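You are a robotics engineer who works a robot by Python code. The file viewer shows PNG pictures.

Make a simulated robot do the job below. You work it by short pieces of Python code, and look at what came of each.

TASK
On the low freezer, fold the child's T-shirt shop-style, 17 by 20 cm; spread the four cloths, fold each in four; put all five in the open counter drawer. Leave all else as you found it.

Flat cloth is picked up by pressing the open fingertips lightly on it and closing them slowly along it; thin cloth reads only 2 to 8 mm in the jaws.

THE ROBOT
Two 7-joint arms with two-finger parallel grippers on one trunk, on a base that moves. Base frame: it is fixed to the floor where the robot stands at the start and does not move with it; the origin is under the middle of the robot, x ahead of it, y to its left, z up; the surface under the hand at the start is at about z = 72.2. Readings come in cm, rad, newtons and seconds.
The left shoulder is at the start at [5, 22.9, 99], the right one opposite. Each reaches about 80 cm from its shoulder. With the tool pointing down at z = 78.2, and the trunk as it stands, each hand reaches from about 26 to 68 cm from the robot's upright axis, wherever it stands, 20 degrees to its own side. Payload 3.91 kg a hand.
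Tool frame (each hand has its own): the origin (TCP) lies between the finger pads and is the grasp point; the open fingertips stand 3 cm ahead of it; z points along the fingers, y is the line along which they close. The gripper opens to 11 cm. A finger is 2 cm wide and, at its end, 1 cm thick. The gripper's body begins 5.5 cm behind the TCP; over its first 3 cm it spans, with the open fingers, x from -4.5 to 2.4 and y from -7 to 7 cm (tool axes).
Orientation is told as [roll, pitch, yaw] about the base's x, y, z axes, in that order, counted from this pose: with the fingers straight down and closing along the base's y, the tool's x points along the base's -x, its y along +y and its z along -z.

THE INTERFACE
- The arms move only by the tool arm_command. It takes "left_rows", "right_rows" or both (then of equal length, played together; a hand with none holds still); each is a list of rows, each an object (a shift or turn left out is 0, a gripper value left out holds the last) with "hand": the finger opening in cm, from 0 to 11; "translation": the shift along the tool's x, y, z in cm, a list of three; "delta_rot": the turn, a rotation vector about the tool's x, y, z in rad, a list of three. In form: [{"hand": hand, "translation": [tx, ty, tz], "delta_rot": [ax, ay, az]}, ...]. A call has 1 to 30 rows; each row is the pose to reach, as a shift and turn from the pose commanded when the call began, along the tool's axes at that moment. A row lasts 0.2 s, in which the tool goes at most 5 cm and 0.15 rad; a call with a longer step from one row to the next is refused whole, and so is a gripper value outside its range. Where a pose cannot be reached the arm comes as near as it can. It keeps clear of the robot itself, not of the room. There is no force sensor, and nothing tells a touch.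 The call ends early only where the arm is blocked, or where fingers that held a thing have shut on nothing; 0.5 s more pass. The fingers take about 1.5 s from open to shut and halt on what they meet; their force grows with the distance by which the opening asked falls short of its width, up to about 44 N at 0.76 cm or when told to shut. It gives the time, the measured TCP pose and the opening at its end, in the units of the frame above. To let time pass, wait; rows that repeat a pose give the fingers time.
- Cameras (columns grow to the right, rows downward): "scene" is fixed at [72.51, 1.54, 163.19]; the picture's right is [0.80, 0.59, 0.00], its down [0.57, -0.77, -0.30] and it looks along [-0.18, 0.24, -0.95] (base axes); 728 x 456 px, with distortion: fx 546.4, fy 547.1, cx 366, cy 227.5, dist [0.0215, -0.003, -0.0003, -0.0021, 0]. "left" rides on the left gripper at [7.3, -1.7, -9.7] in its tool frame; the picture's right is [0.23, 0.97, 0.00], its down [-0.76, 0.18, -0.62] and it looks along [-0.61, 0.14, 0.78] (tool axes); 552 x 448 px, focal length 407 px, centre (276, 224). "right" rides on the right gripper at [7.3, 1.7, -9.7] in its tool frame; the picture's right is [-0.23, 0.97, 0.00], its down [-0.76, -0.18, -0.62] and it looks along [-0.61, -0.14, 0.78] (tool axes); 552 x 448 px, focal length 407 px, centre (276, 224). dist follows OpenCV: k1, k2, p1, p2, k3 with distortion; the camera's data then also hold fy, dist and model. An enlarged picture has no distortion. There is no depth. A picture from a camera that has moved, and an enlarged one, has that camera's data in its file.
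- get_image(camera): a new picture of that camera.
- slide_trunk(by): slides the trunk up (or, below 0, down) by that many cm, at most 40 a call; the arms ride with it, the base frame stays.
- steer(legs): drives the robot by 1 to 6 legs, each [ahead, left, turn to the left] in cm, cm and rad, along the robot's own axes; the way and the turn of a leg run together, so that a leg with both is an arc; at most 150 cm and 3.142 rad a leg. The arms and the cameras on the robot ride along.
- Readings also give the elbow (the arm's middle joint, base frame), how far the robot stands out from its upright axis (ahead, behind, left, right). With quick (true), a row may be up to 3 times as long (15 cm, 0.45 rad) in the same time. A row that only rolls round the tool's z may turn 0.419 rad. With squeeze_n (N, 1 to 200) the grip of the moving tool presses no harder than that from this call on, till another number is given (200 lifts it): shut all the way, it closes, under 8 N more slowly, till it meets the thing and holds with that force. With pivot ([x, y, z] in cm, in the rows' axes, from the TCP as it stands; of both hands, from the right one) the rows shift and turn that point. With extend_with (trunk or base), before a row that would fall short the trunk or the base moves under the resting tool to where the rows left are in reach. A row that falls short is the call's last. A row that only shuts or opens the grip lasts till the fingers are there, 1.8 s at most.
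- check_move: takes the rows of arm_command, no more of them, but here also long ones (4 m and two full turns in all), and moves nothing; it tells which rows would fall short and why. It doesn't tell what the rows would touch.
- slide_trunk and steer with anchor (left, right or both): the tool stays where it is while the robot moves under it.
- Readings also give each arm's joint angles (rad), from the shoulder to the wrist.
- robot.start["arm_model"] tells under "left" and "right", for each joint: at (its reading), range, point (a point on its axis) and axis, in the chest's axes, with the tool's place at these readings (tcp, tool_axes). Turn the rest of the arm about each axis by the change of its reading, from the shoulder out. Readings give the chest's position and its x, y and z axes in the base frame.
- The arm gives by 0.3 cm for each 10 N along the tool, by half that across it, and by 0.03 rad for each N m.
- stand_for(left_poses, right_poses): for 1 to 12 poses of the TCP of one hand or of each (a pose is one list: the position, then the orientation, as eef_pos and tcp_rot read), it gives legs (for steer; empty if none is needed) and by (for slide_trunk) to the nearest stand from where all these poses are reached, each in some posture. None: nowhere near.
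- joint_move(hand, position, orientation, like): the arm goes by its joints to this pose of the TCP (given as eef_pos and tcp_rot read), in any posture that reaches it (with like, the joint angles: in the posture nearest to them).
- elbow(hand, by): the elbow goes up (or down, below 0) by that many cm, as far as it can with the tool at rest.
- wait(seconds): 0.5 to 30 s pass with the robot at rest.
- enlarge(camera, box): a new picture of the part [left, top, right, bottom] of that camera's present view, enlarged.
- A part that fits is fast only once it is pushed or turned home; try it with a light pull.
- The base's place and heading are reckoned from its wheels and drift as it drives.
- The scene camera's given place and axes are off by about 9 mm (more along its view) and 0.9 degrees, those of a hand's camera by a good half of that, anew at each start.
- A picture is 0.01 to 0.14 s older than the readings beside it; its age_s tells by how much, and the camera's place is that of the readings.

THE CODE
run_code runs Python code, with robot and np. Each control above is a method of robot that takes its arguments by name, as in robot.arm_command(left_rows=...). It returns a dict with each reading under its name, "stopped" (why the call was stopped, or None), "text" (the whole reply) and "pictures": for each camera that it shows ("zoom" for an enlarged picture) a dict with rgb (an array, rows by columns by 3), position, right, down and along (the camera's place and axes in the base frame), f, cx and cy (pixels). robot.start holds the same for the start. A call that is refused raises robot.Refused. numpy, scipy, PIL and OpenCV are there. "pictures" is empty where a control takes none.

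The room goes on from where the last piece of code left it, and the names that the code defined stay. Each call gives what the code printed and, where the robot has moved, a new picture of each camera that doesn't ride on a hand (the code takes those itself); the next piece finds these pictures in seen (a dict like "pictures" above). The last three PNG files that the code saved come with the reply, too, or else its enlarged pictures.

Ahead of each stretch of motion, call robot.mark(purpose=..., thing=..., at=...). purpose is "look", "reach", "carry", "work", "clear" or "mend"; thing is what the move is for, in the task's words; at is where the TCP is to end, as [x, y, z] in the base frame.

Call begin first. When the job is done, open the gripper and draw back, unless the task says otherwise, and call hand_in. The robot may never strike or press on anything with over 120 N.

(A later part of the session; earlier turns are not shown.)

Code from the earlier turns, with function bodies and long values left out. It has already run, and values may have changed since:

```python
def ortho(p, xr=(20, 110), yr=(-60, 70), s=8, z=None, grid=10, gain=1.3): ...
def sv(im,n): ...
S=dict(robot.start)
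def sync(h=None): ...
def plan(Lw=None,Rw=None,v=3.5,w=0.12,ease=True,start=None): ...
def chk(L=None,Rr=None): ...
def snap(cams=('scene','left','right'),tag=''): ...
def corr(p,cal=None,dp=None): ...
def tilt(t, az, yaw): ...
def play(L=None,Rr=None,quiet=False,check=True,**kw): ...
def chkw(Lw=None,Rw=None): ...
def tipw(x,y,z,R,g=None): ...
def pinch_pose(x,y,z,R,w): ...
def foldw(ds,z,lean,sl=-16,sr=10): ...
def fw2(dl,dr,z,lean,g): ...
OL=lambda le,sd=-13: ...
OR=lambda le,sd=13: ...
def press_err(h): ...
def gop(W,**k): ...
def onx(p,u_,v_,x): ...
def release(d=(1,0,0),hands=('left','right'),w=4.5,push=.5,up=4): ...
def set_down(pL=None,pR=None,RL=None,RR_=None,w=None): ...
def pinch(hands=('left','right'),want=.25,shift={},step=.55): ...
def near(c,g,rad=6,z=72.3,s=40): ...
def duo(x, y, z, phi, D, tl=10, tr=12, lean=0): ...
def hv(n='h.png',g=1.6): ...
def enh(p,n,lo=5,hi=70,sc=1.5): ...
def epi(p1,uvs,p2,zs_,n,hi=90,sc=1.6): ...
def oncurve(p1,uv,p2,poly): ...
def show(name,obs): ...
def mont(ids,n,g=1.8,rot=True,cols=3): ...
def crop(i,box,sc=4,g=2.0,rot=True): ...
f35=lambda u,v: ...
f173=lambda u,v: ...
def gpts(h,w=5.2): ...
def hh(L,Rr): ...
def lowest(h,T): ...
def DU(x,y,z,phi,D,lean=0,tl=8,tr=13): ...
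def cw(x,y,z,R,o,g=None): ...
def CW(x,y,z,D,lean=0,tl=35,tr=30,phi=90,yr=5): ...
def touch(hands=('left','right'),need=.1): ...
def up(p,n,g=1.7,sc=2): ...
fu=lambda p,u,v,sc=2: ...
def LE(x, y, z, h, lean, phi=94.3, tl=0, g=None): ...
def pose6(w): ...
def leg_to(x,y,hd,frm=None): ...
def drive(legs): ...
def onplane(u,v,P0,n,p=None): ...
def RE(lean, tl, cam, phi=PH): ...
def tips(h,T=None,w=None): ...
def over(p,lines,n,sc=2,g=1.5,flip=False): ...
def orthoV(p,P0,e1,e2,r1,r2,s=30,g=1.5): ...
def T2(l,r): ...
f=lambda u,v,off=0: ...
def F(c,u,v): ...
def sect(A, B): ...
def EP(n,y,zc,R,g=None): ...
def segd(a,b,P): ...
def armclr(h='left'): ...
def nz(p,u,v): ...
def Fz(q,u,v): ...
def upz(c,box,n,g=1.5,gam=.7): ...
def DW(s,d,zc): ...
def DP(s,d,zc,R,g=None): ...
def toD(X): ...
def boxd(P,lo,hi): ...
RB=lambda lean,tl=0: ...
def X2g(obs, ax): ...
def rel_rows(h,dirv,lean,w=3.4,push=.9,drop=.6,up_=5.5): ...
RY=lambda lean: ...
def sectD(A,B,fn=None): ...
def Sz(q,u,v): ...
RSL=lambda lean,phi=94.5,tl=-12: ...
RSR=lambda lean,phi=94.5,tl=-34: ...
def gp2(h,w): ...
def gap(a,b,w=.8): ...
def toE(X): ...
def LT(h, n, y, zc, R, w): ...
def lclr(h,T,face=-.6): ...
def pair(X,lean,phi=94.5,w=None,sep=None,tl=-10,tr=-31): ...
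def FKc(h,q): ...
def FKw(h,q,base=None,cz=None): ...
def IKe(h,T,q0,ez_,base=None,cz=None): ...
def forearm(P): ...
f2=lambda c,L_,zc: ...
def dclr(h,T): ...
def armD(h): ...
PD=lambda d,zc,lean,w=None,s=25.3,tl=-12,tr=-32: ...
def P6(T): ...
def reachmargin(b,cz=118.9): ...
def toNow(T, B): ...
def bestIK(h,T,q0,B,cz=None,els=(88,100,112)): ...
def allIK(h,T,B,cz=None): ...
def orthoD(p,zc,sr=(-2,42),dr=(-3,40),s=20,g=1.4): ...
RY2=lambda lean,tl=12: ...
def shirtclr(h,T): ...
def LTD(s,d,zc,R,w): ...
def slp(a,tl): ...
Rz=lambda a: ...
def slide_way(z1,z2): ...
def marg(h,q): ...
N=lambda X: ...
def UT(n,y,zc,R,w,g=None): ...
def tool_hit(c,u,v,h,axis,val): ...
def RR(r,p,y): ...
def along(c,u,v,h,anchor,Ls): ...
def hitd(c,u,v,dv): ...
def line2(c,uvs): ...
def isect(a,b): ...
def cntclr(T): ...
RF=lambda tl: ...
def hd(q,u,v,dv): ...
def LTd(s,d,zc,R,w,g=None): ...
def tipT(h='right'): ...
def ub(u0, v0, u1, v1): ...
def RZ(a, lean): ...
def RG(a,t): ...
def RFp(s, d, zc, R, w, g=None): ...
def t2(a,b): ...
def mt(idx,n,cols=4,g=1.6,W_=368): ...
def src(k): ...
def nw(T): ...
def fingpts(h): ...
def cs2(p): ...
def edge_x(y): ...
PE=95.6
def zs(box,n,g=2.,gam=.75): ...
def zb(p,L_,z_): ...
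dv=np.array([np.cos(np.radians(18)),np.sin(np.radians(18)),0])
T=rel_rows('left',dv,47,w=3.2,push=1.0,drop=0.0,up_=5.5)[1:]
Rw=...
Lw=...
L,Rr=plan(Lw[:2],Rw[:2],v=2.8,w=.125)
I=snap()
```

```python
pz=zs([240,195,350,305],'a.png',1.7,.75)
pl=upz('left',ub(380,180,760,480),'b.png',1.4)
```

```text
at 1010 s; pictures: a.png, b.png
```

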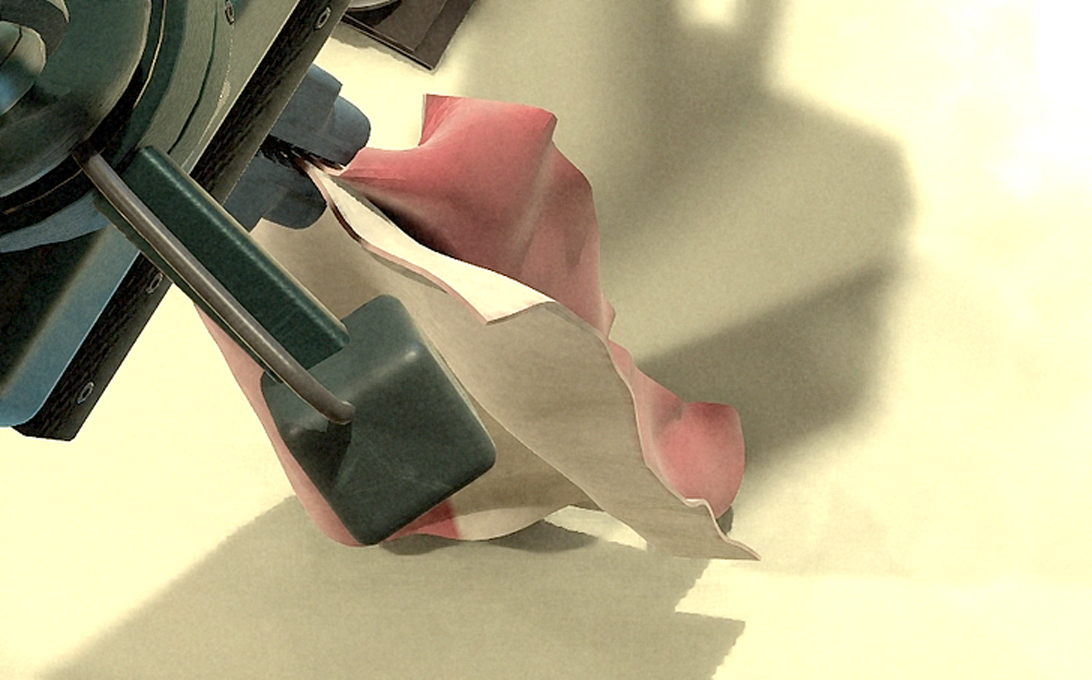

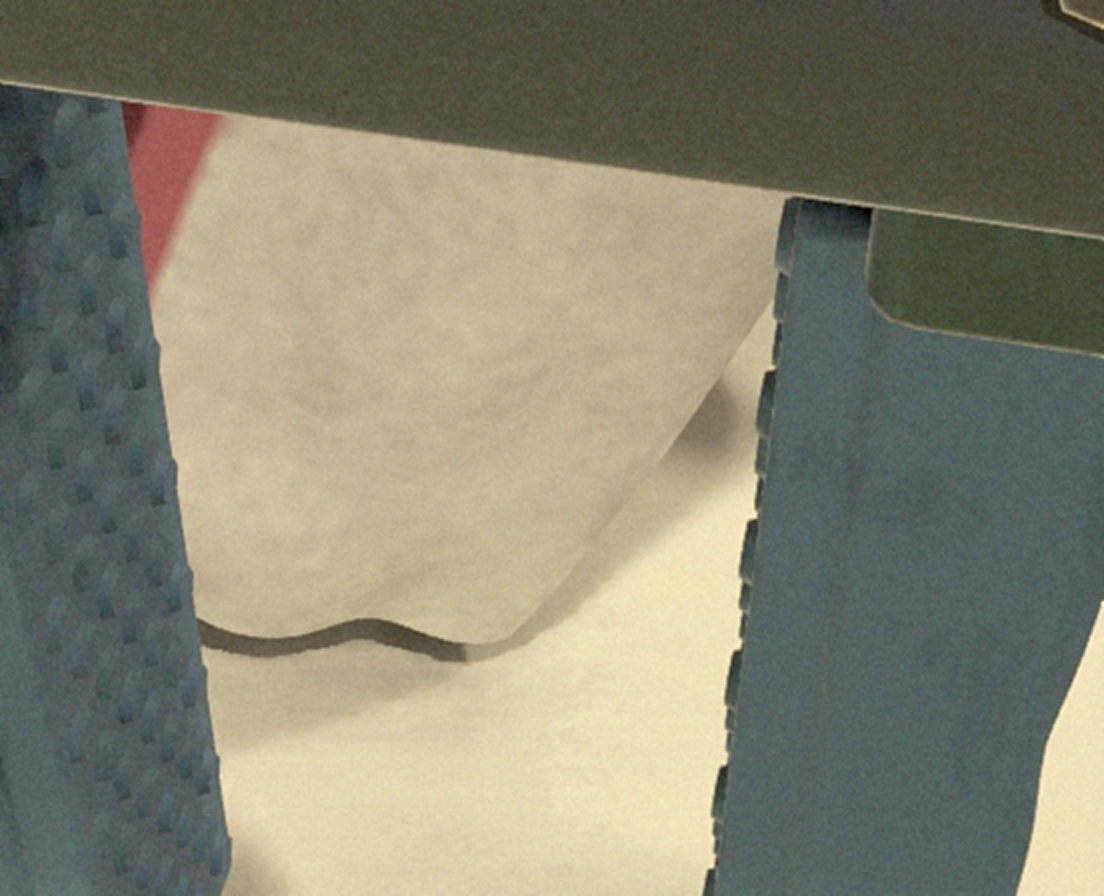

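```python
Rw2=[tipw(50.3,8,98.3,RE(-20,0,'L',4)),tipw(50.4,-2,89,RE(-32,0,'L',2)),tipw(50.6,-10.5,79.8,RE(-40,0,'L',2)),tipw(50.7,-13.4,76.8,RE(-43,0,'L',2))]
Lw2=[tipw(45,30.5,88,RE(-10,11,'L',96)),tipw(46.5,28,87.3,RE(-4,12,'L',93)),tipw(47.5,25,86.5,RE(0,12,'L',92)),tipw(48,24,86,RE(0,12,'L',92))]
L,Rr=plan(Lw2,Rw2,v=2.6,w=.12); print(len(L),hh(L,Rr).min())
play(L,Rr)
I=snap(); up(I['left'],'a.png',g=1.3); up(I['right'],'b.png',g=1.4)
pz=zs([150,170,370,370],'c.png',1.5,.8)
```

```text
16 14.0
  left pos [47.93 24.54 88.87] rpy [  0.  -12.  -88.1] w 3.22 err [-0.05 -0.07 -0.02] aerr 0.001 elb [23.5, 46.12, 107.49]
  right pos [ 50.74 -15.4   78.77] rpy [ -43.1    0.  -177.9] w 0.31 err [-0.03  0.01 -0.19] aerr 0.002 elb [29.08, -48.2, 97.01]
  t 1013.5 chest [2.87, -2.72, 101.09] base [2.98, -2.69, 0.018]
at 1014 s; pictures: scene, a.png, b.png, c.png
```

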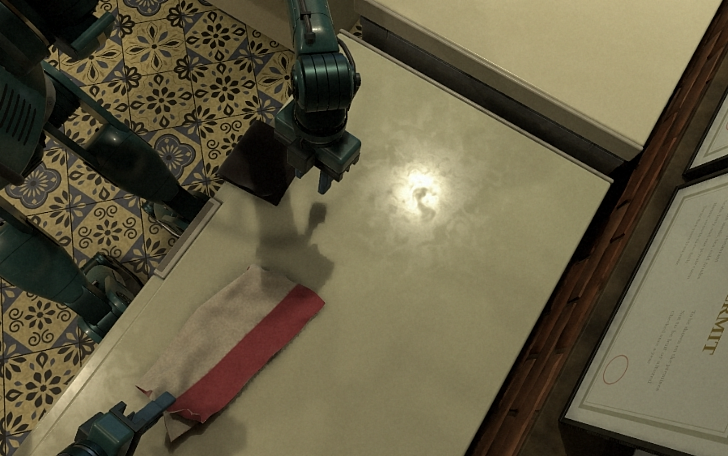

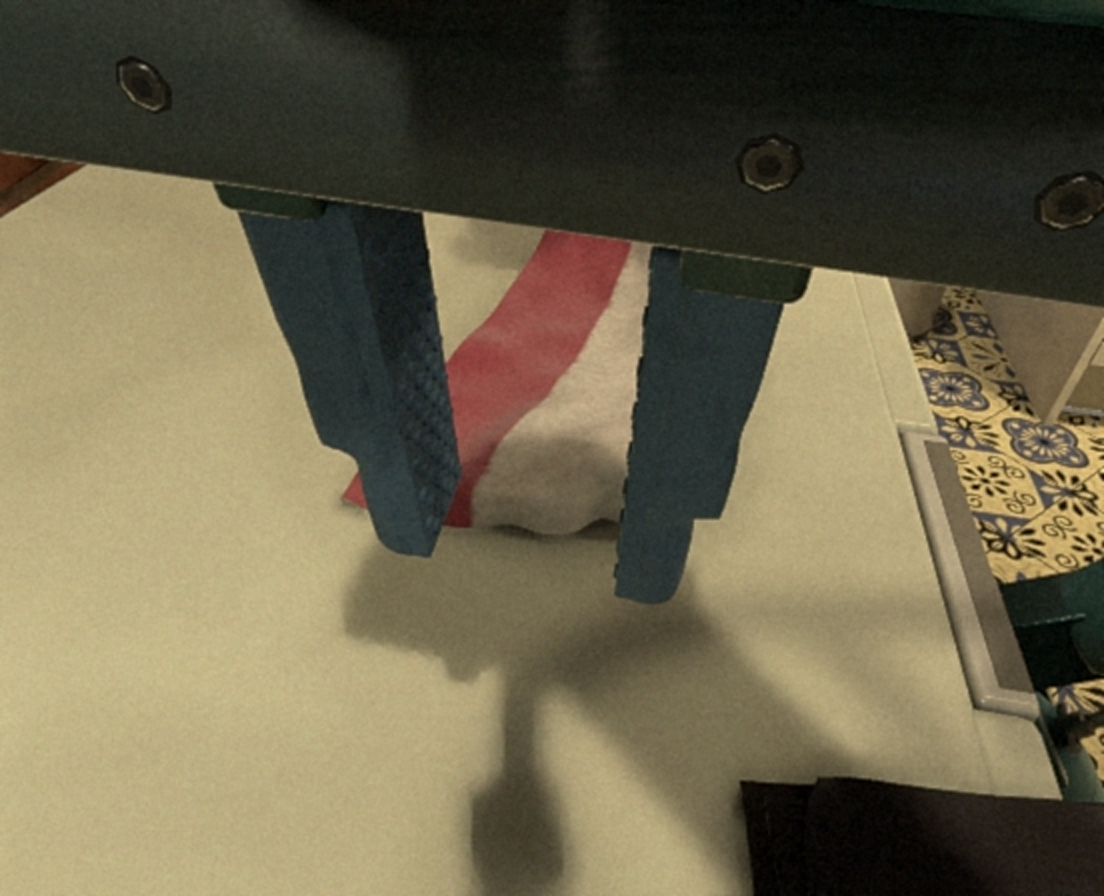

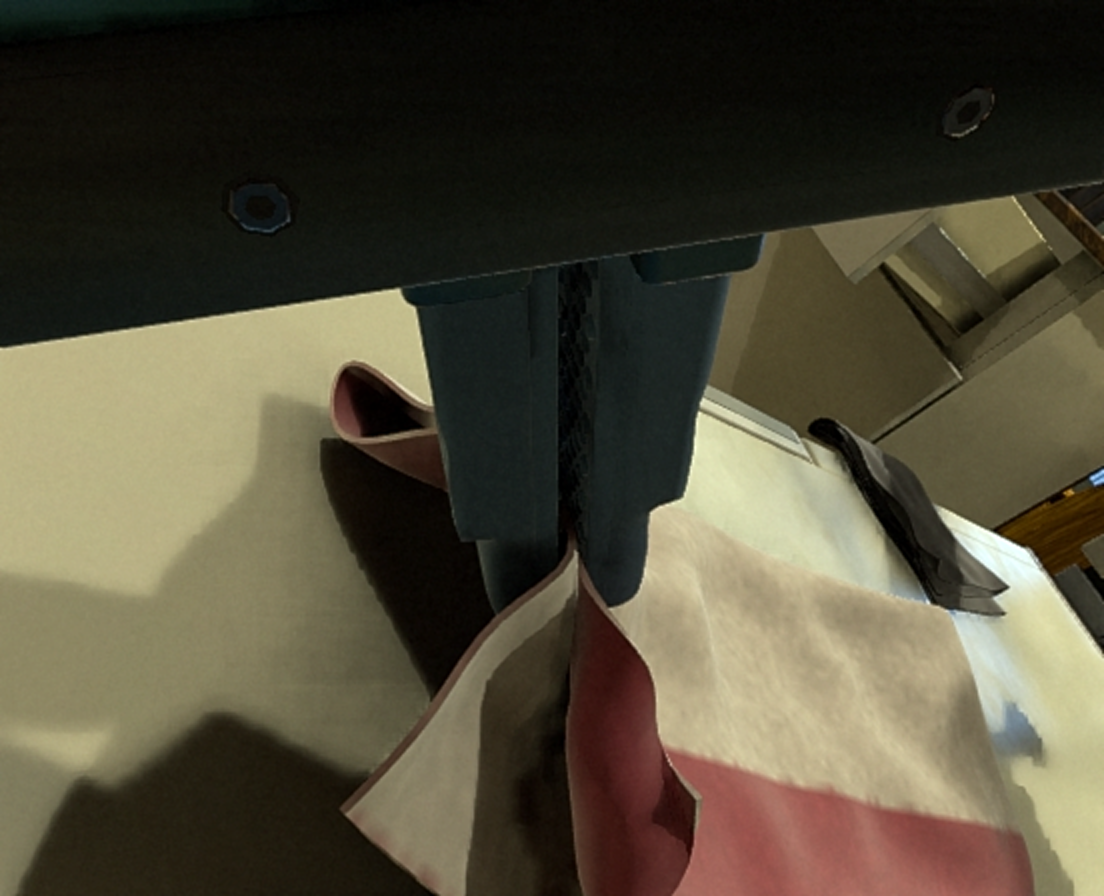

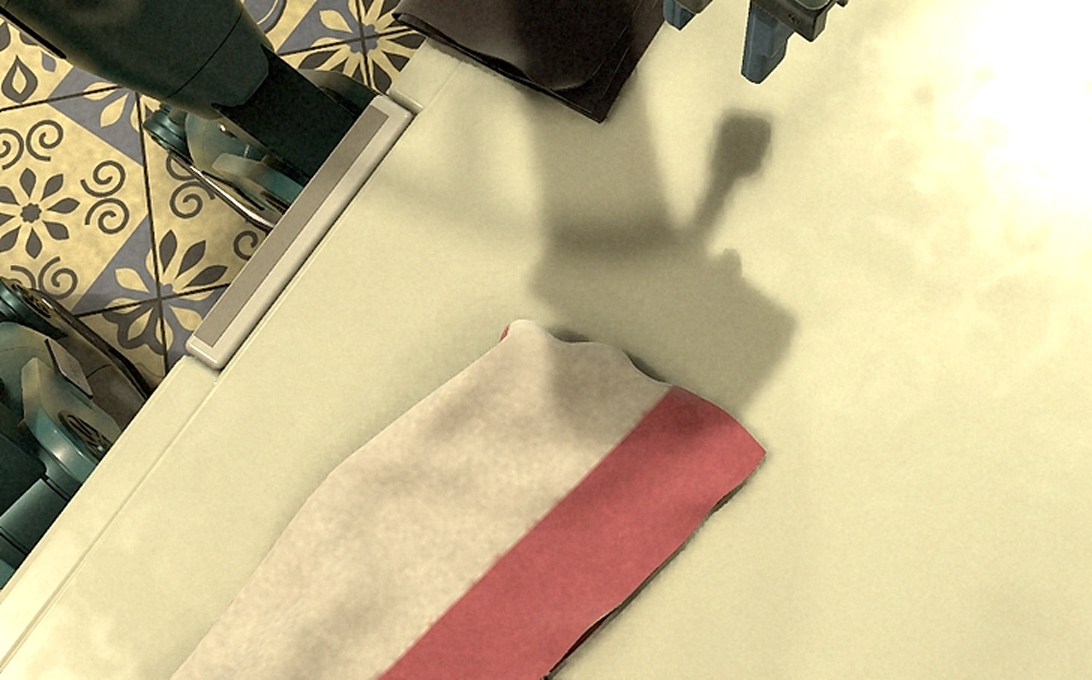

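```python
Rw=[tipw(50.7,-14.2,74.8,RE(-45,0,'L',2)),tipw(50.7,-14.6,73.35,RE(-46,0,'L',2))]
_,Rr=plan(None,Rw,v=1.1); print(len(Rr),lclr('right',Rr).min(0))
play(None,Rr,quiet=True)
I=snap(('right',)); up(I['right'],'a.png',g=1.4)
robot.mark(purpose='clear',thing='striped cloth',at=[50.7,-19,82])
T=rel_rows('right',np.array([0.03,-1,0]),46,w=3.2,push=1.0,drop=0.0,up_=5.5)[1:]; print(lclr('right',T).min(0))
play(None,T)
I=snap(); up(I['right'],'b.png',g=1.4)
pz=zs([110,250,340,456],'c.png',1.5,.8)
```

```text
5 [0.39 6.47 2.08]
[0.24 6.83 2.44]
  left pos [47.96 24.52 88.88] rpy [  0.  -12.  -88.1] w 3.22 err [-0.02 -0.09 -0.01] aerr 0.001 elb [23.41, 45.98, 108.02]
  right pos [ 50.75 -19.79  81.73] rpy [ -45.9   -0.1 -177.8] w 3.26 err [-0.11 -0.05 -0.18] aerr 0.005 elb [26.72, -50.39, 98.1]
  t 1017.4 chest [2.87, -2.71, 101.04] base [2.98, -2.69, 0.018]
at 1017 s; pictures: scene, a.png, b.png, c.png
```

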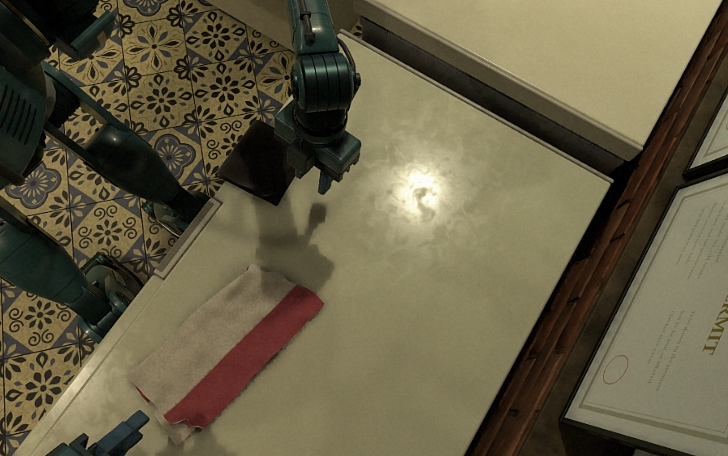

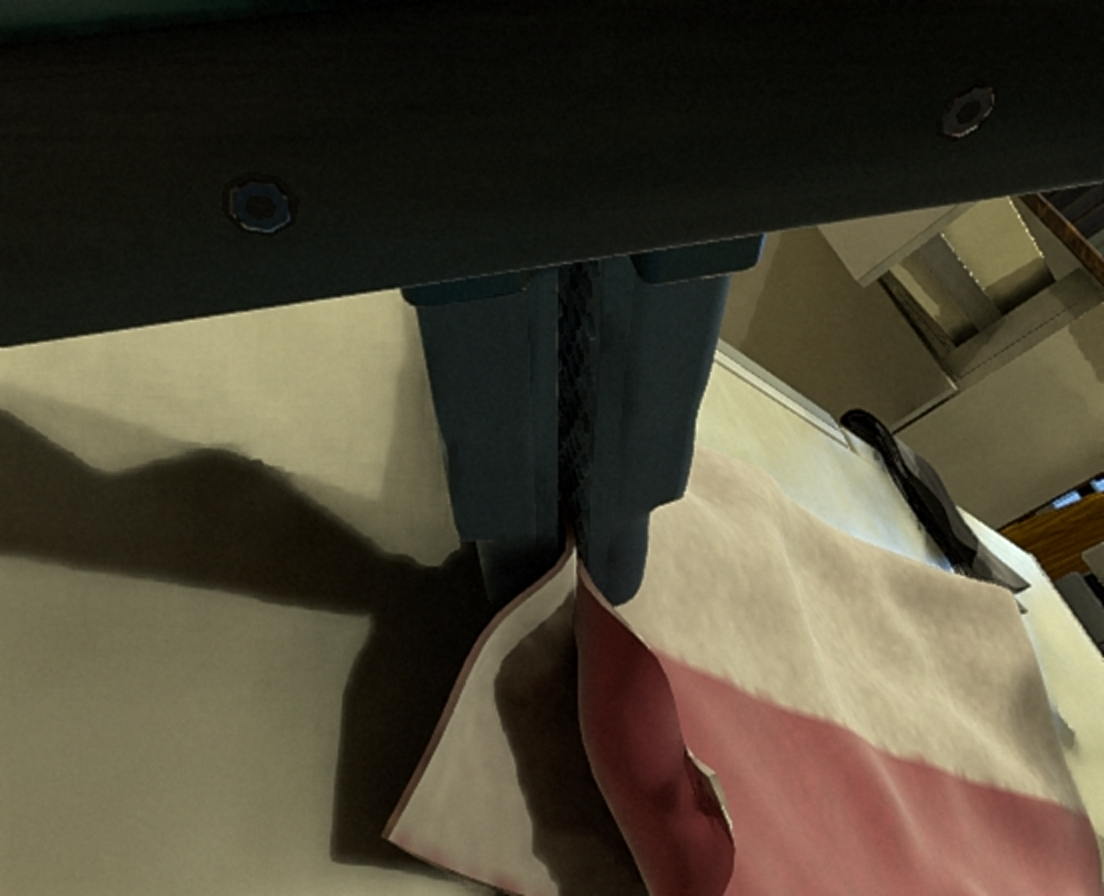

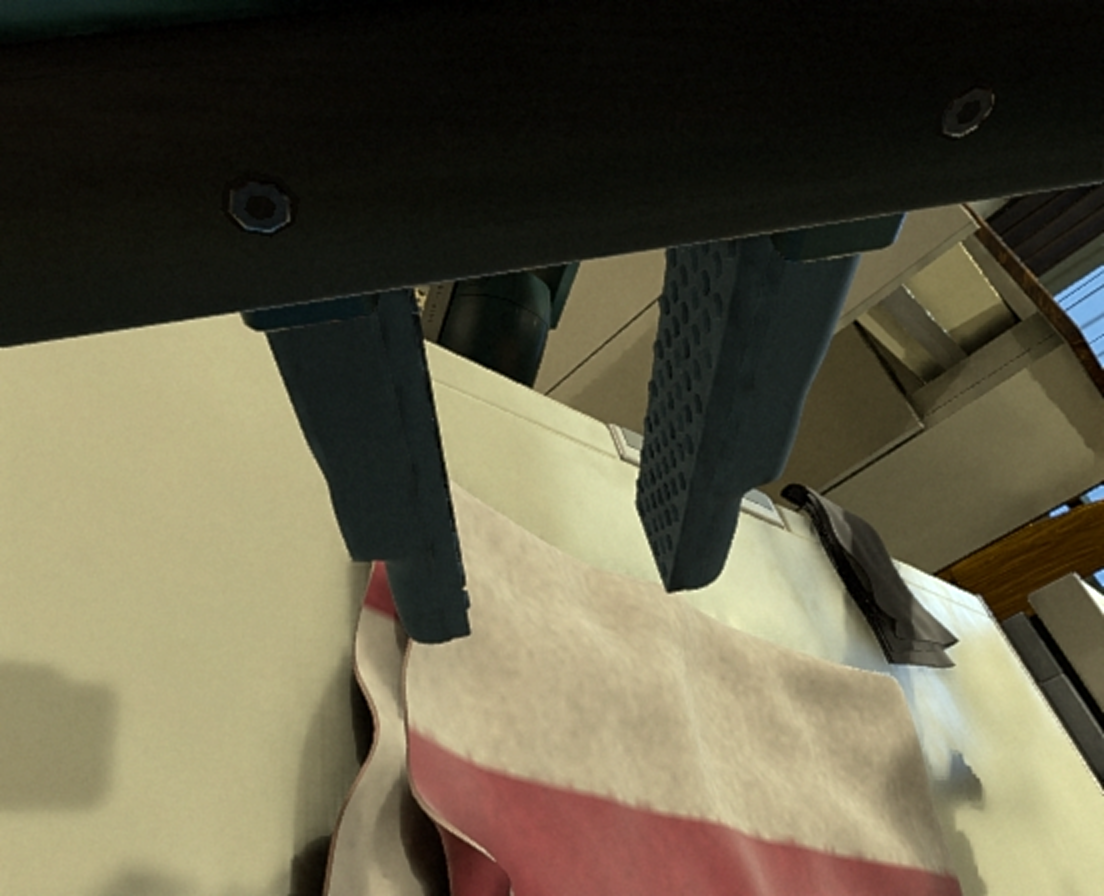

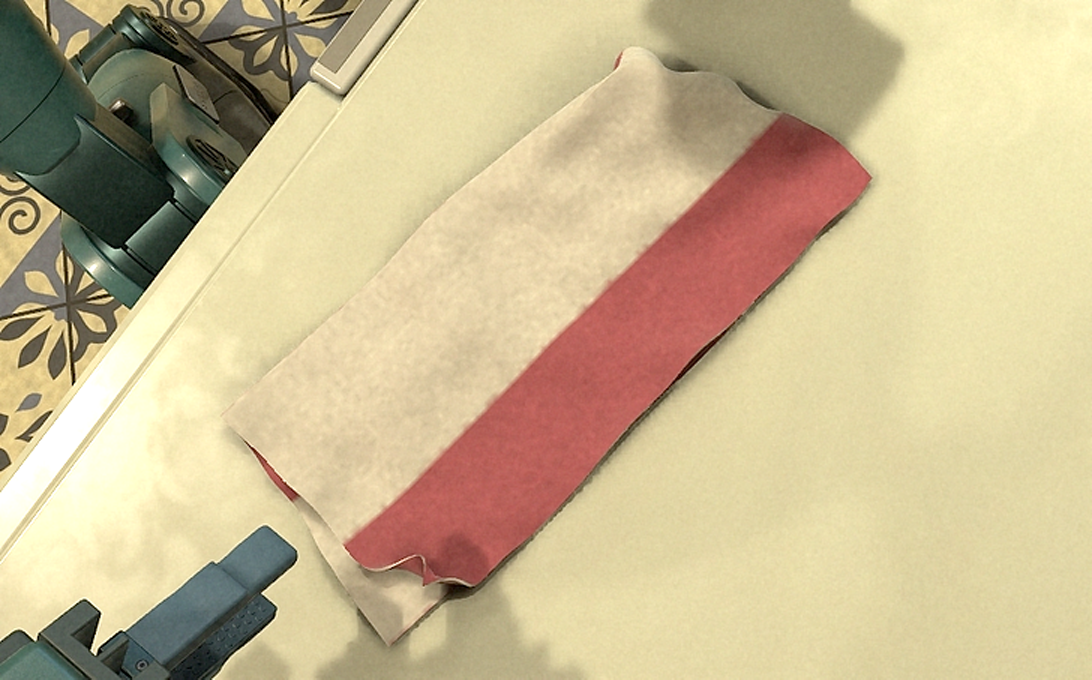

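```python
pz1=zs([160,400,220,450],'a.png',1.7,.8)
pz2=zs([235,255,335,330],'b.png',1.5,.8)
sv(ortho(cs2(I['scene']),(36,62),(-22,18),s=26,z=72.6,grid=2,gain=1.6),'o.png')
```

```text
at 1017 s; pictures: a.png, b.png, o.png
```

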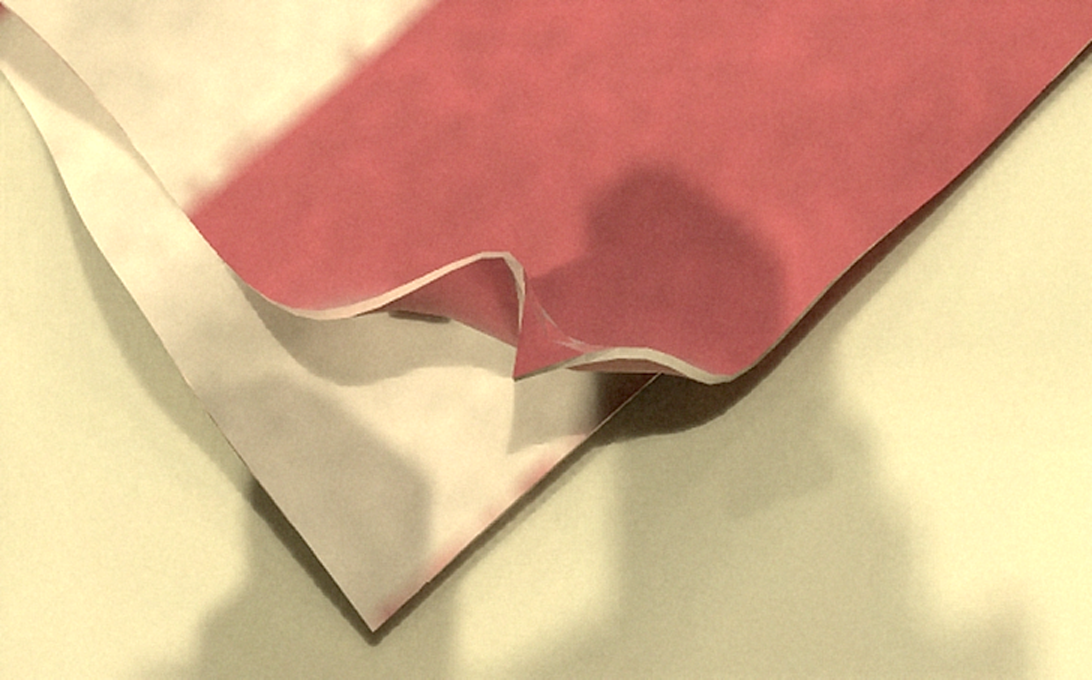

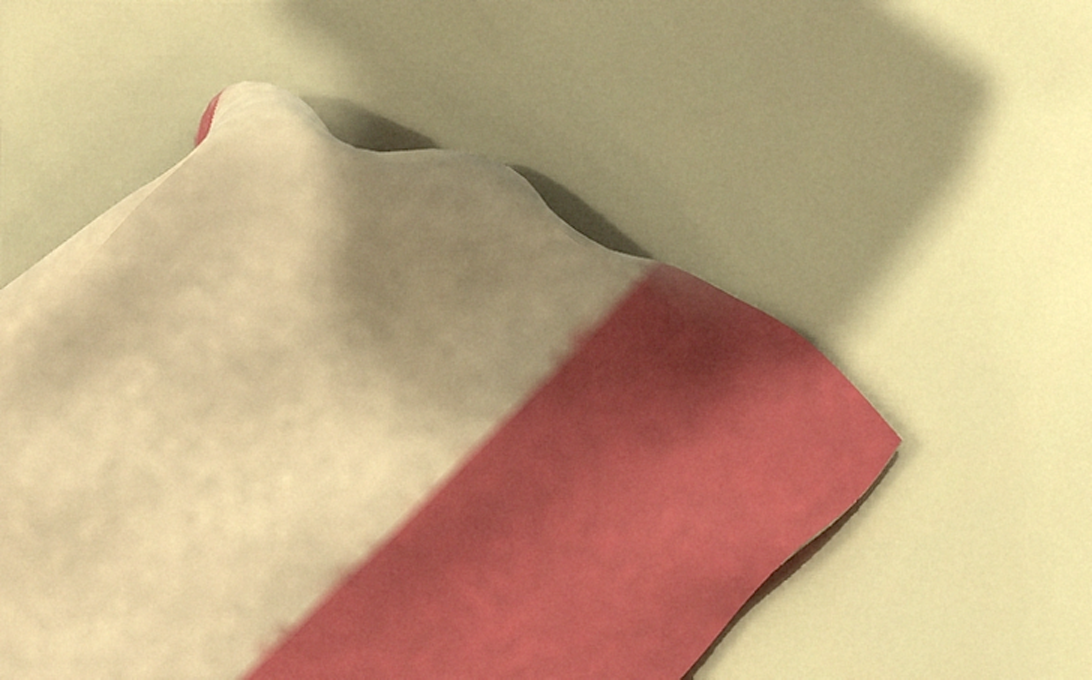

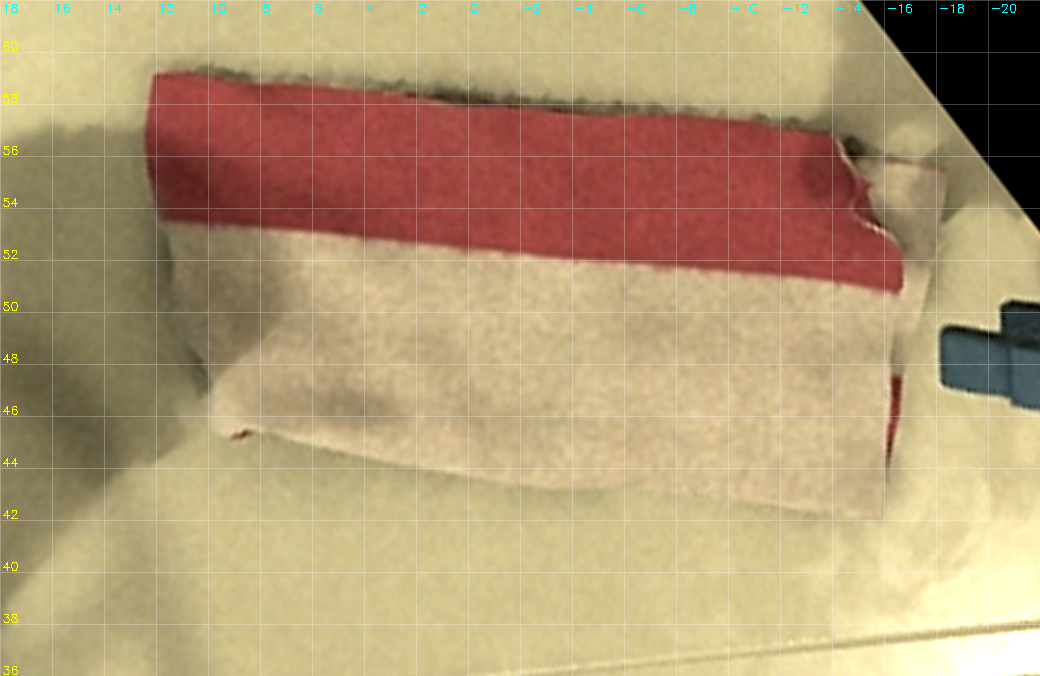

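```python
pl=upz('left',ub(320,400,720,640),'a.png',1.3)
pr=upz('right',ub(760,600,1060,890),'b.png',1.3)
```

```text
at 1017 s; pictures: a.png, b.png
```

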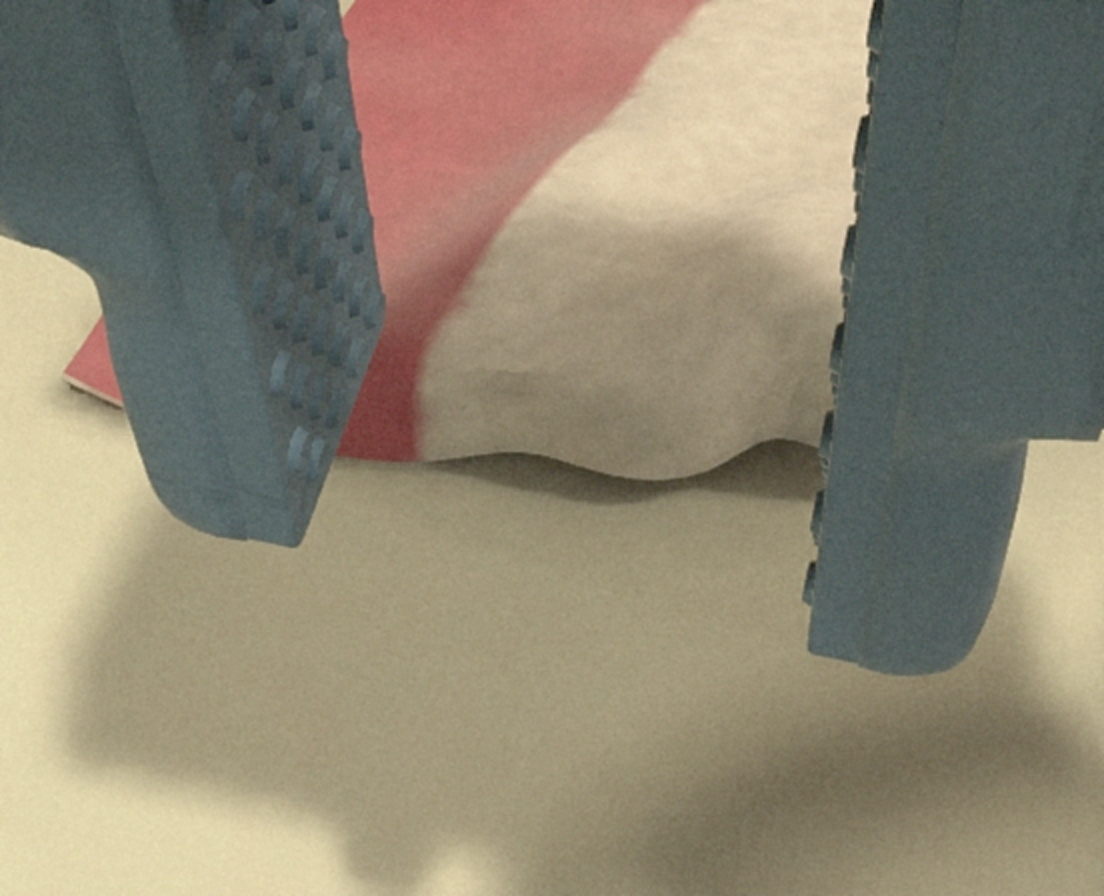

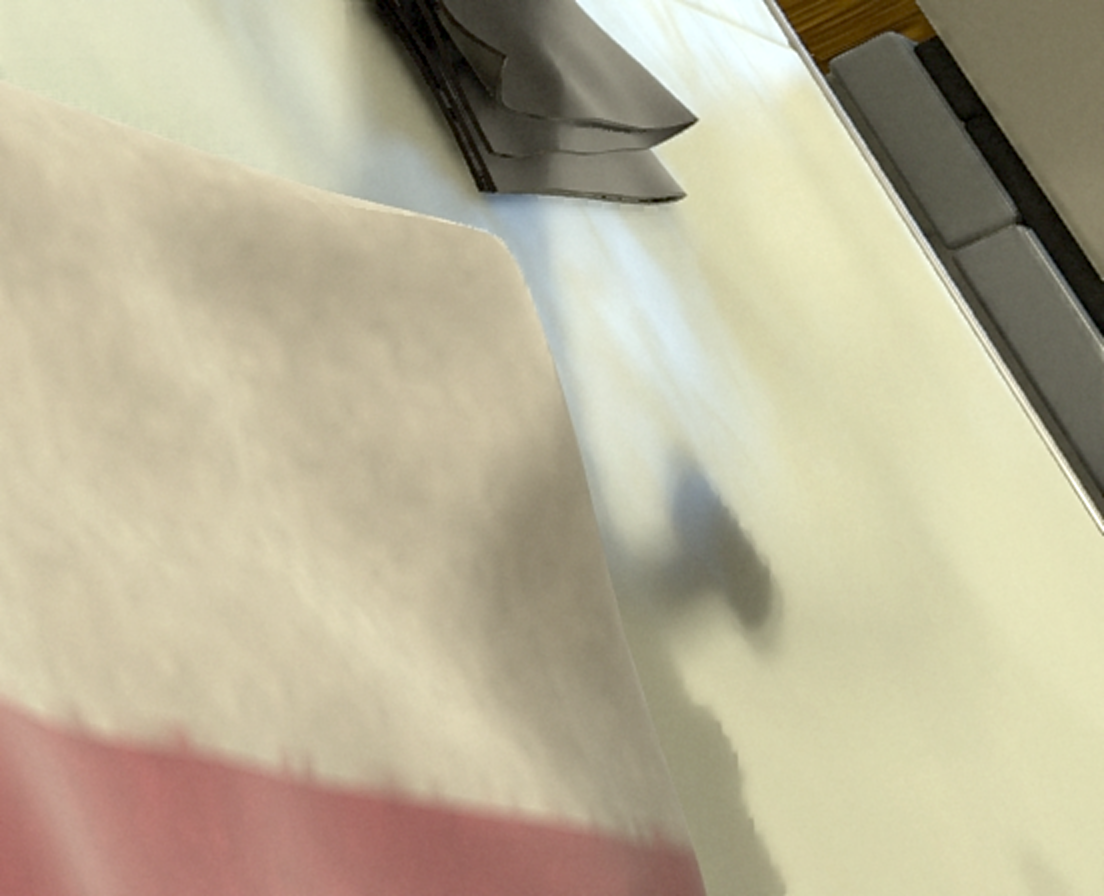

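```python
print(S['right_joint angles'],S['left_joint angles'])
ph=174.6; TLl,TRr=26,10
RL=tilt(TLl,ph+180,ph-180); RRr=tilt(TRr,ph,ph)
gL=np.array([45.7,-1.9]); gR=np.array([51.7,-2.5])
pL=pinch_pose(*gL,72.38,RL,5.0); pR=pinch_pose(*gR,72.38,RRr,5.0)
Lw=[(np.array([45.5,12,85.5]),tilt(16,-48,-48),4.2),(pL+[0,0,3],RL,5.0)]
Rw=[tipw(51.5,-11,80.5,RE(-20,4,'L',-2),4.2),(pR+[0,0,3],RRr,5.0)]
L,Rr=plan(Lw,Rw,v=3,w=.13); print(len(L),chk(L,Rr),hh(L,Rr).min(),lclr('left',L).min(0),lclr('right',Rr).min(0))
M=(gL+gR)/2; Dd=6.0
W=[DU(M[0],M[1],72.9,ph,Dd,0,TLl,TRr),DU(M[0],M[1],87,ph,Dd,0,TLl,TRr),DU(44,-4,87.5,135,Dd,-4,22,15),DU(36,-7,87.5,100,Dd,-14,19,19),DU(31,-8,85.5,95.6,Dd,-21,19,19),DU(30.5,-8,81,95.6,Dd,-23,19,19),DU(40,-7,76,95.6,Dd,-25,19,19),DU(48,-6.5,74,95.6,Dd,-25,19,19)]
print(chkw([w[0] for w in W],[w[1] for w in W])); print(hh([w[0] for w in W],[w[1] for w in W]))
```

```text
[1.41, 1.005, -1.545, 1.655, -0.935, 1.058, 0.394] [2.014, 1.026, -1.941, 1.775, 1.951, -1.403, -0.864]
13 every row is in reach 2.4 [ 3.26 10.01 10.24] [ 3.27 13.27  9.05]
every row is in reach
[2.7 2.7 2.8 3.  3.  3.  3.  3. ]
at 1017 s; pictures: scene
```

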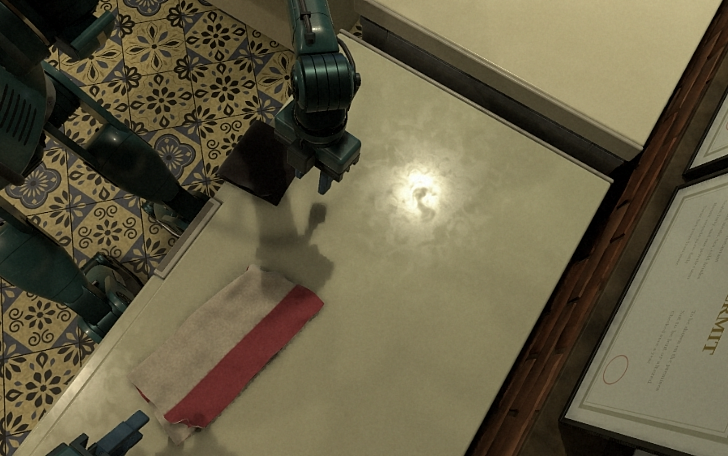

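```python
W=[DU(M[0],M[1],72.9,ph,Dd,0,TLl,TRr),DU(M[0],M[1],87,ph,Dd,0,TLl,TRr),DU(44,-5,87.5,135,Dd,-4,25,11),DU(36,-9,87.5,100,Dd,-14,25,11),DU(31.5,-10,85.5,95.6,Dd,-21,25,11),DU(31,-10,81,95.6,Dd,-23,25,11),DU(40,-9,76,95.6,Dd,-25,25,11),DU(50,-8,74,95.6,Dd,-25,25,11)]
print(chkw([w[0] for w in W],[w[1] for w in W]))
robot.mark(purpose='reach',thing='striped cloth (middle line for the second fold)',at=list(np.round(pR,1)))
play(L,Rr)
I=snap(); up(I['left'],'a.png',g=1.3); up(I['right'],'b.png',g=1.3)
o1=ortho(corr(I['left']),(38,64),(-22,18),s=18,z=72.6,grid=2,gain=1.3); o2=ortho(corr(I['right']),(38,64),(-22,18),s=18,z=72.6,grid=2,gain=1.3)
sv(np.hstack([o1,o2]),'o.png')
```

```text
every row is in reach
  left pos [44.36 -1.91 78.44] rpy [  0.  -26.1  -5.3] w 4.99 err [-0.05 -0.13 -0.01] aerr 0.003 elb [37.11, 25.9, 108.71]
  right pos [52.17 -2.61 78.27] rpy [  0.1 -10.  174.7] w 4.91 err [-0.04 -0.06 -0.18] aerr 0.003 elb [39.19, -27.49, 102.59]
  t 1020.6 chest [2.87, -2.72, 101.04] base [2.98, -2.69, 0.018]
at 1021 s; pictures: scene, a.png, b.png, o.png
```

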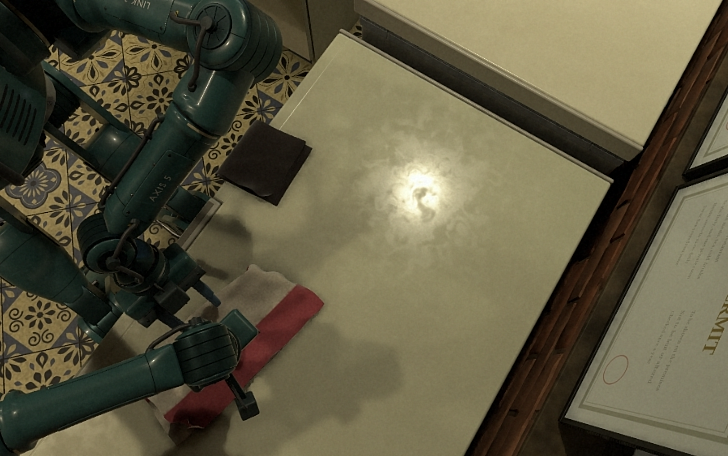

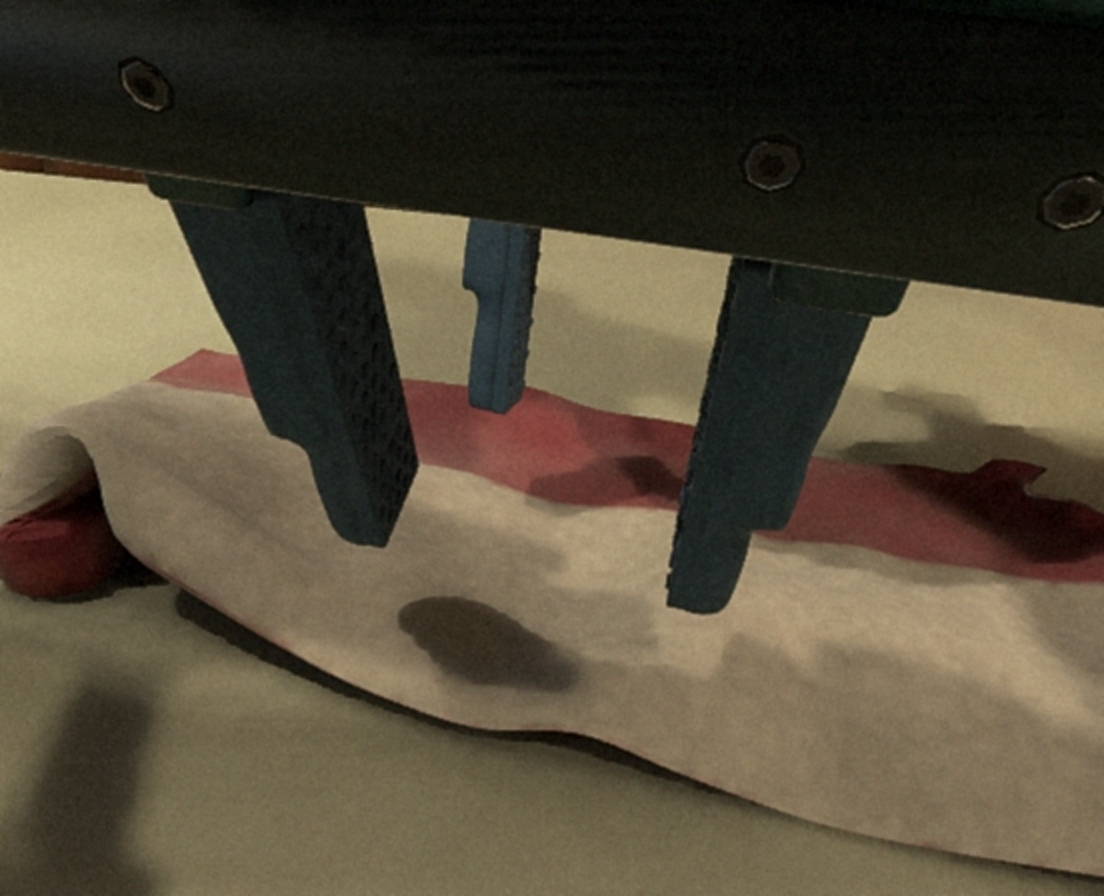

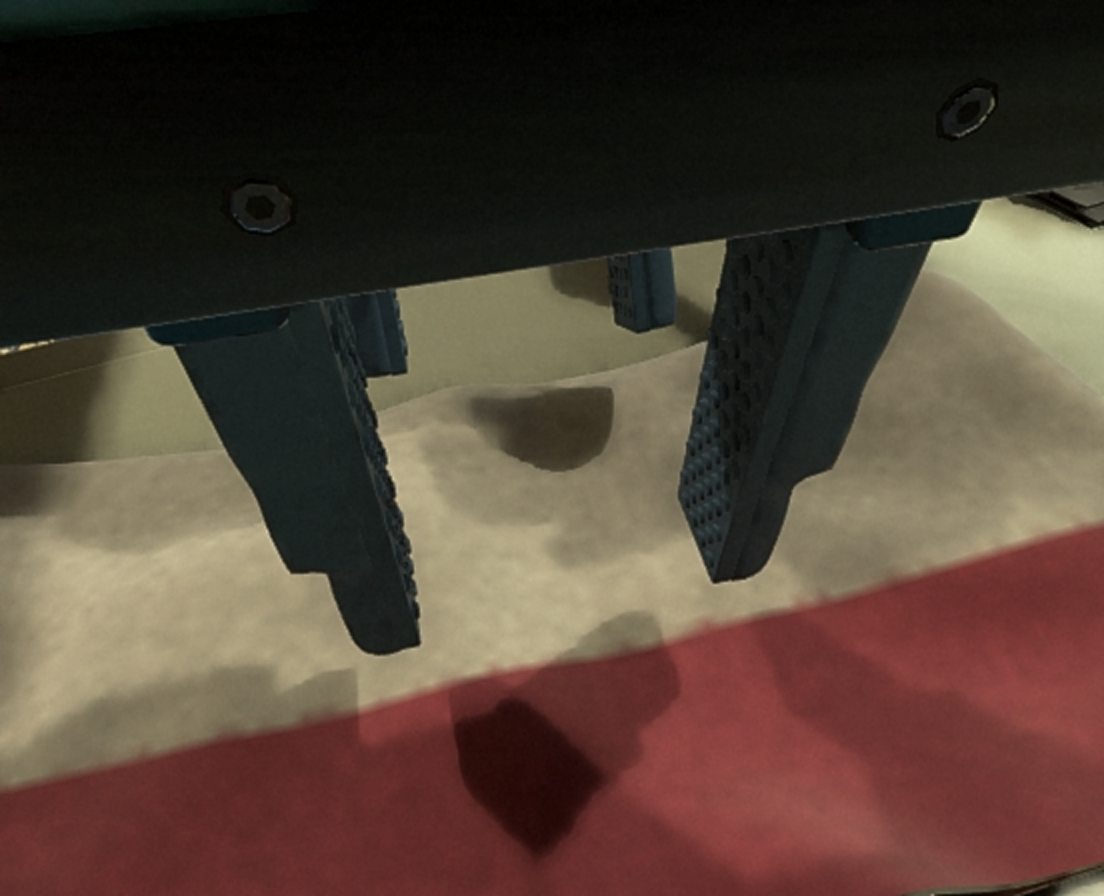

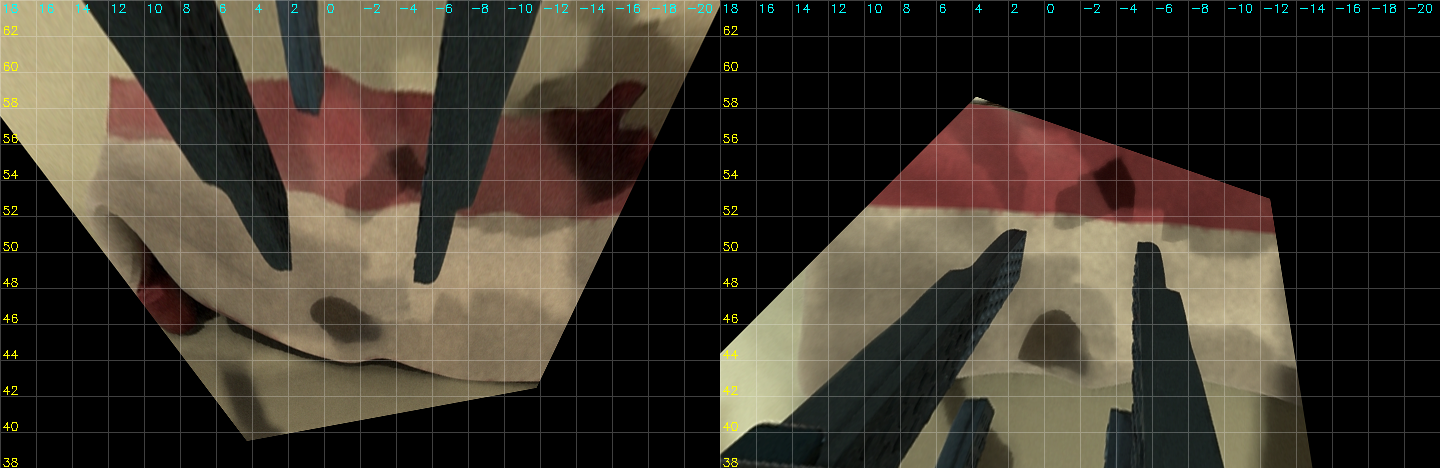

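```python
sync()
gL=np.array([45.85,-1.95]); gR=np.array([51.8,-2.6])
pL=pinch_pose(*gL,72.36,RL,5.0); pR=pinch_pose(*gR,72.36,RRr,5.0)
set_down(pL,pR,RL,RRr); print(press_err('left'),press_err('right')); touch()
ok=pinch(want=.22); print(ok)
I=snap(); up(I['left'],'a.png',g=1.4); up(I['right'],'b.png',g=1.4)
```

```text
0.2921049739678381 0.25985135983040664
left press 0.29 dz 0.07 z 75.72
right press 0.26 dz 0.04 z 75.69
  left pos [44.63 -1.85 75.76] rpy [  0.1 -26.   -5.9] w 0.25 err [ 0.07 -0.02  0.26] aerr 0.008 elb [37.61, 25.59, 106.69]
  right pos [52.29 -2.55 75.69] rpy [  0.  -10.  174.7] w 0.97 err [-0.02  0.1   0.22] aerr 0.002 elb [39.2, -27.09, 101.09]
  t 1040.2 chest [2.79, -2.71, 101.05] base [2.98, -2.69, 0.018]
True
at 1040 s; pictures: scene, a.png, b.png
```

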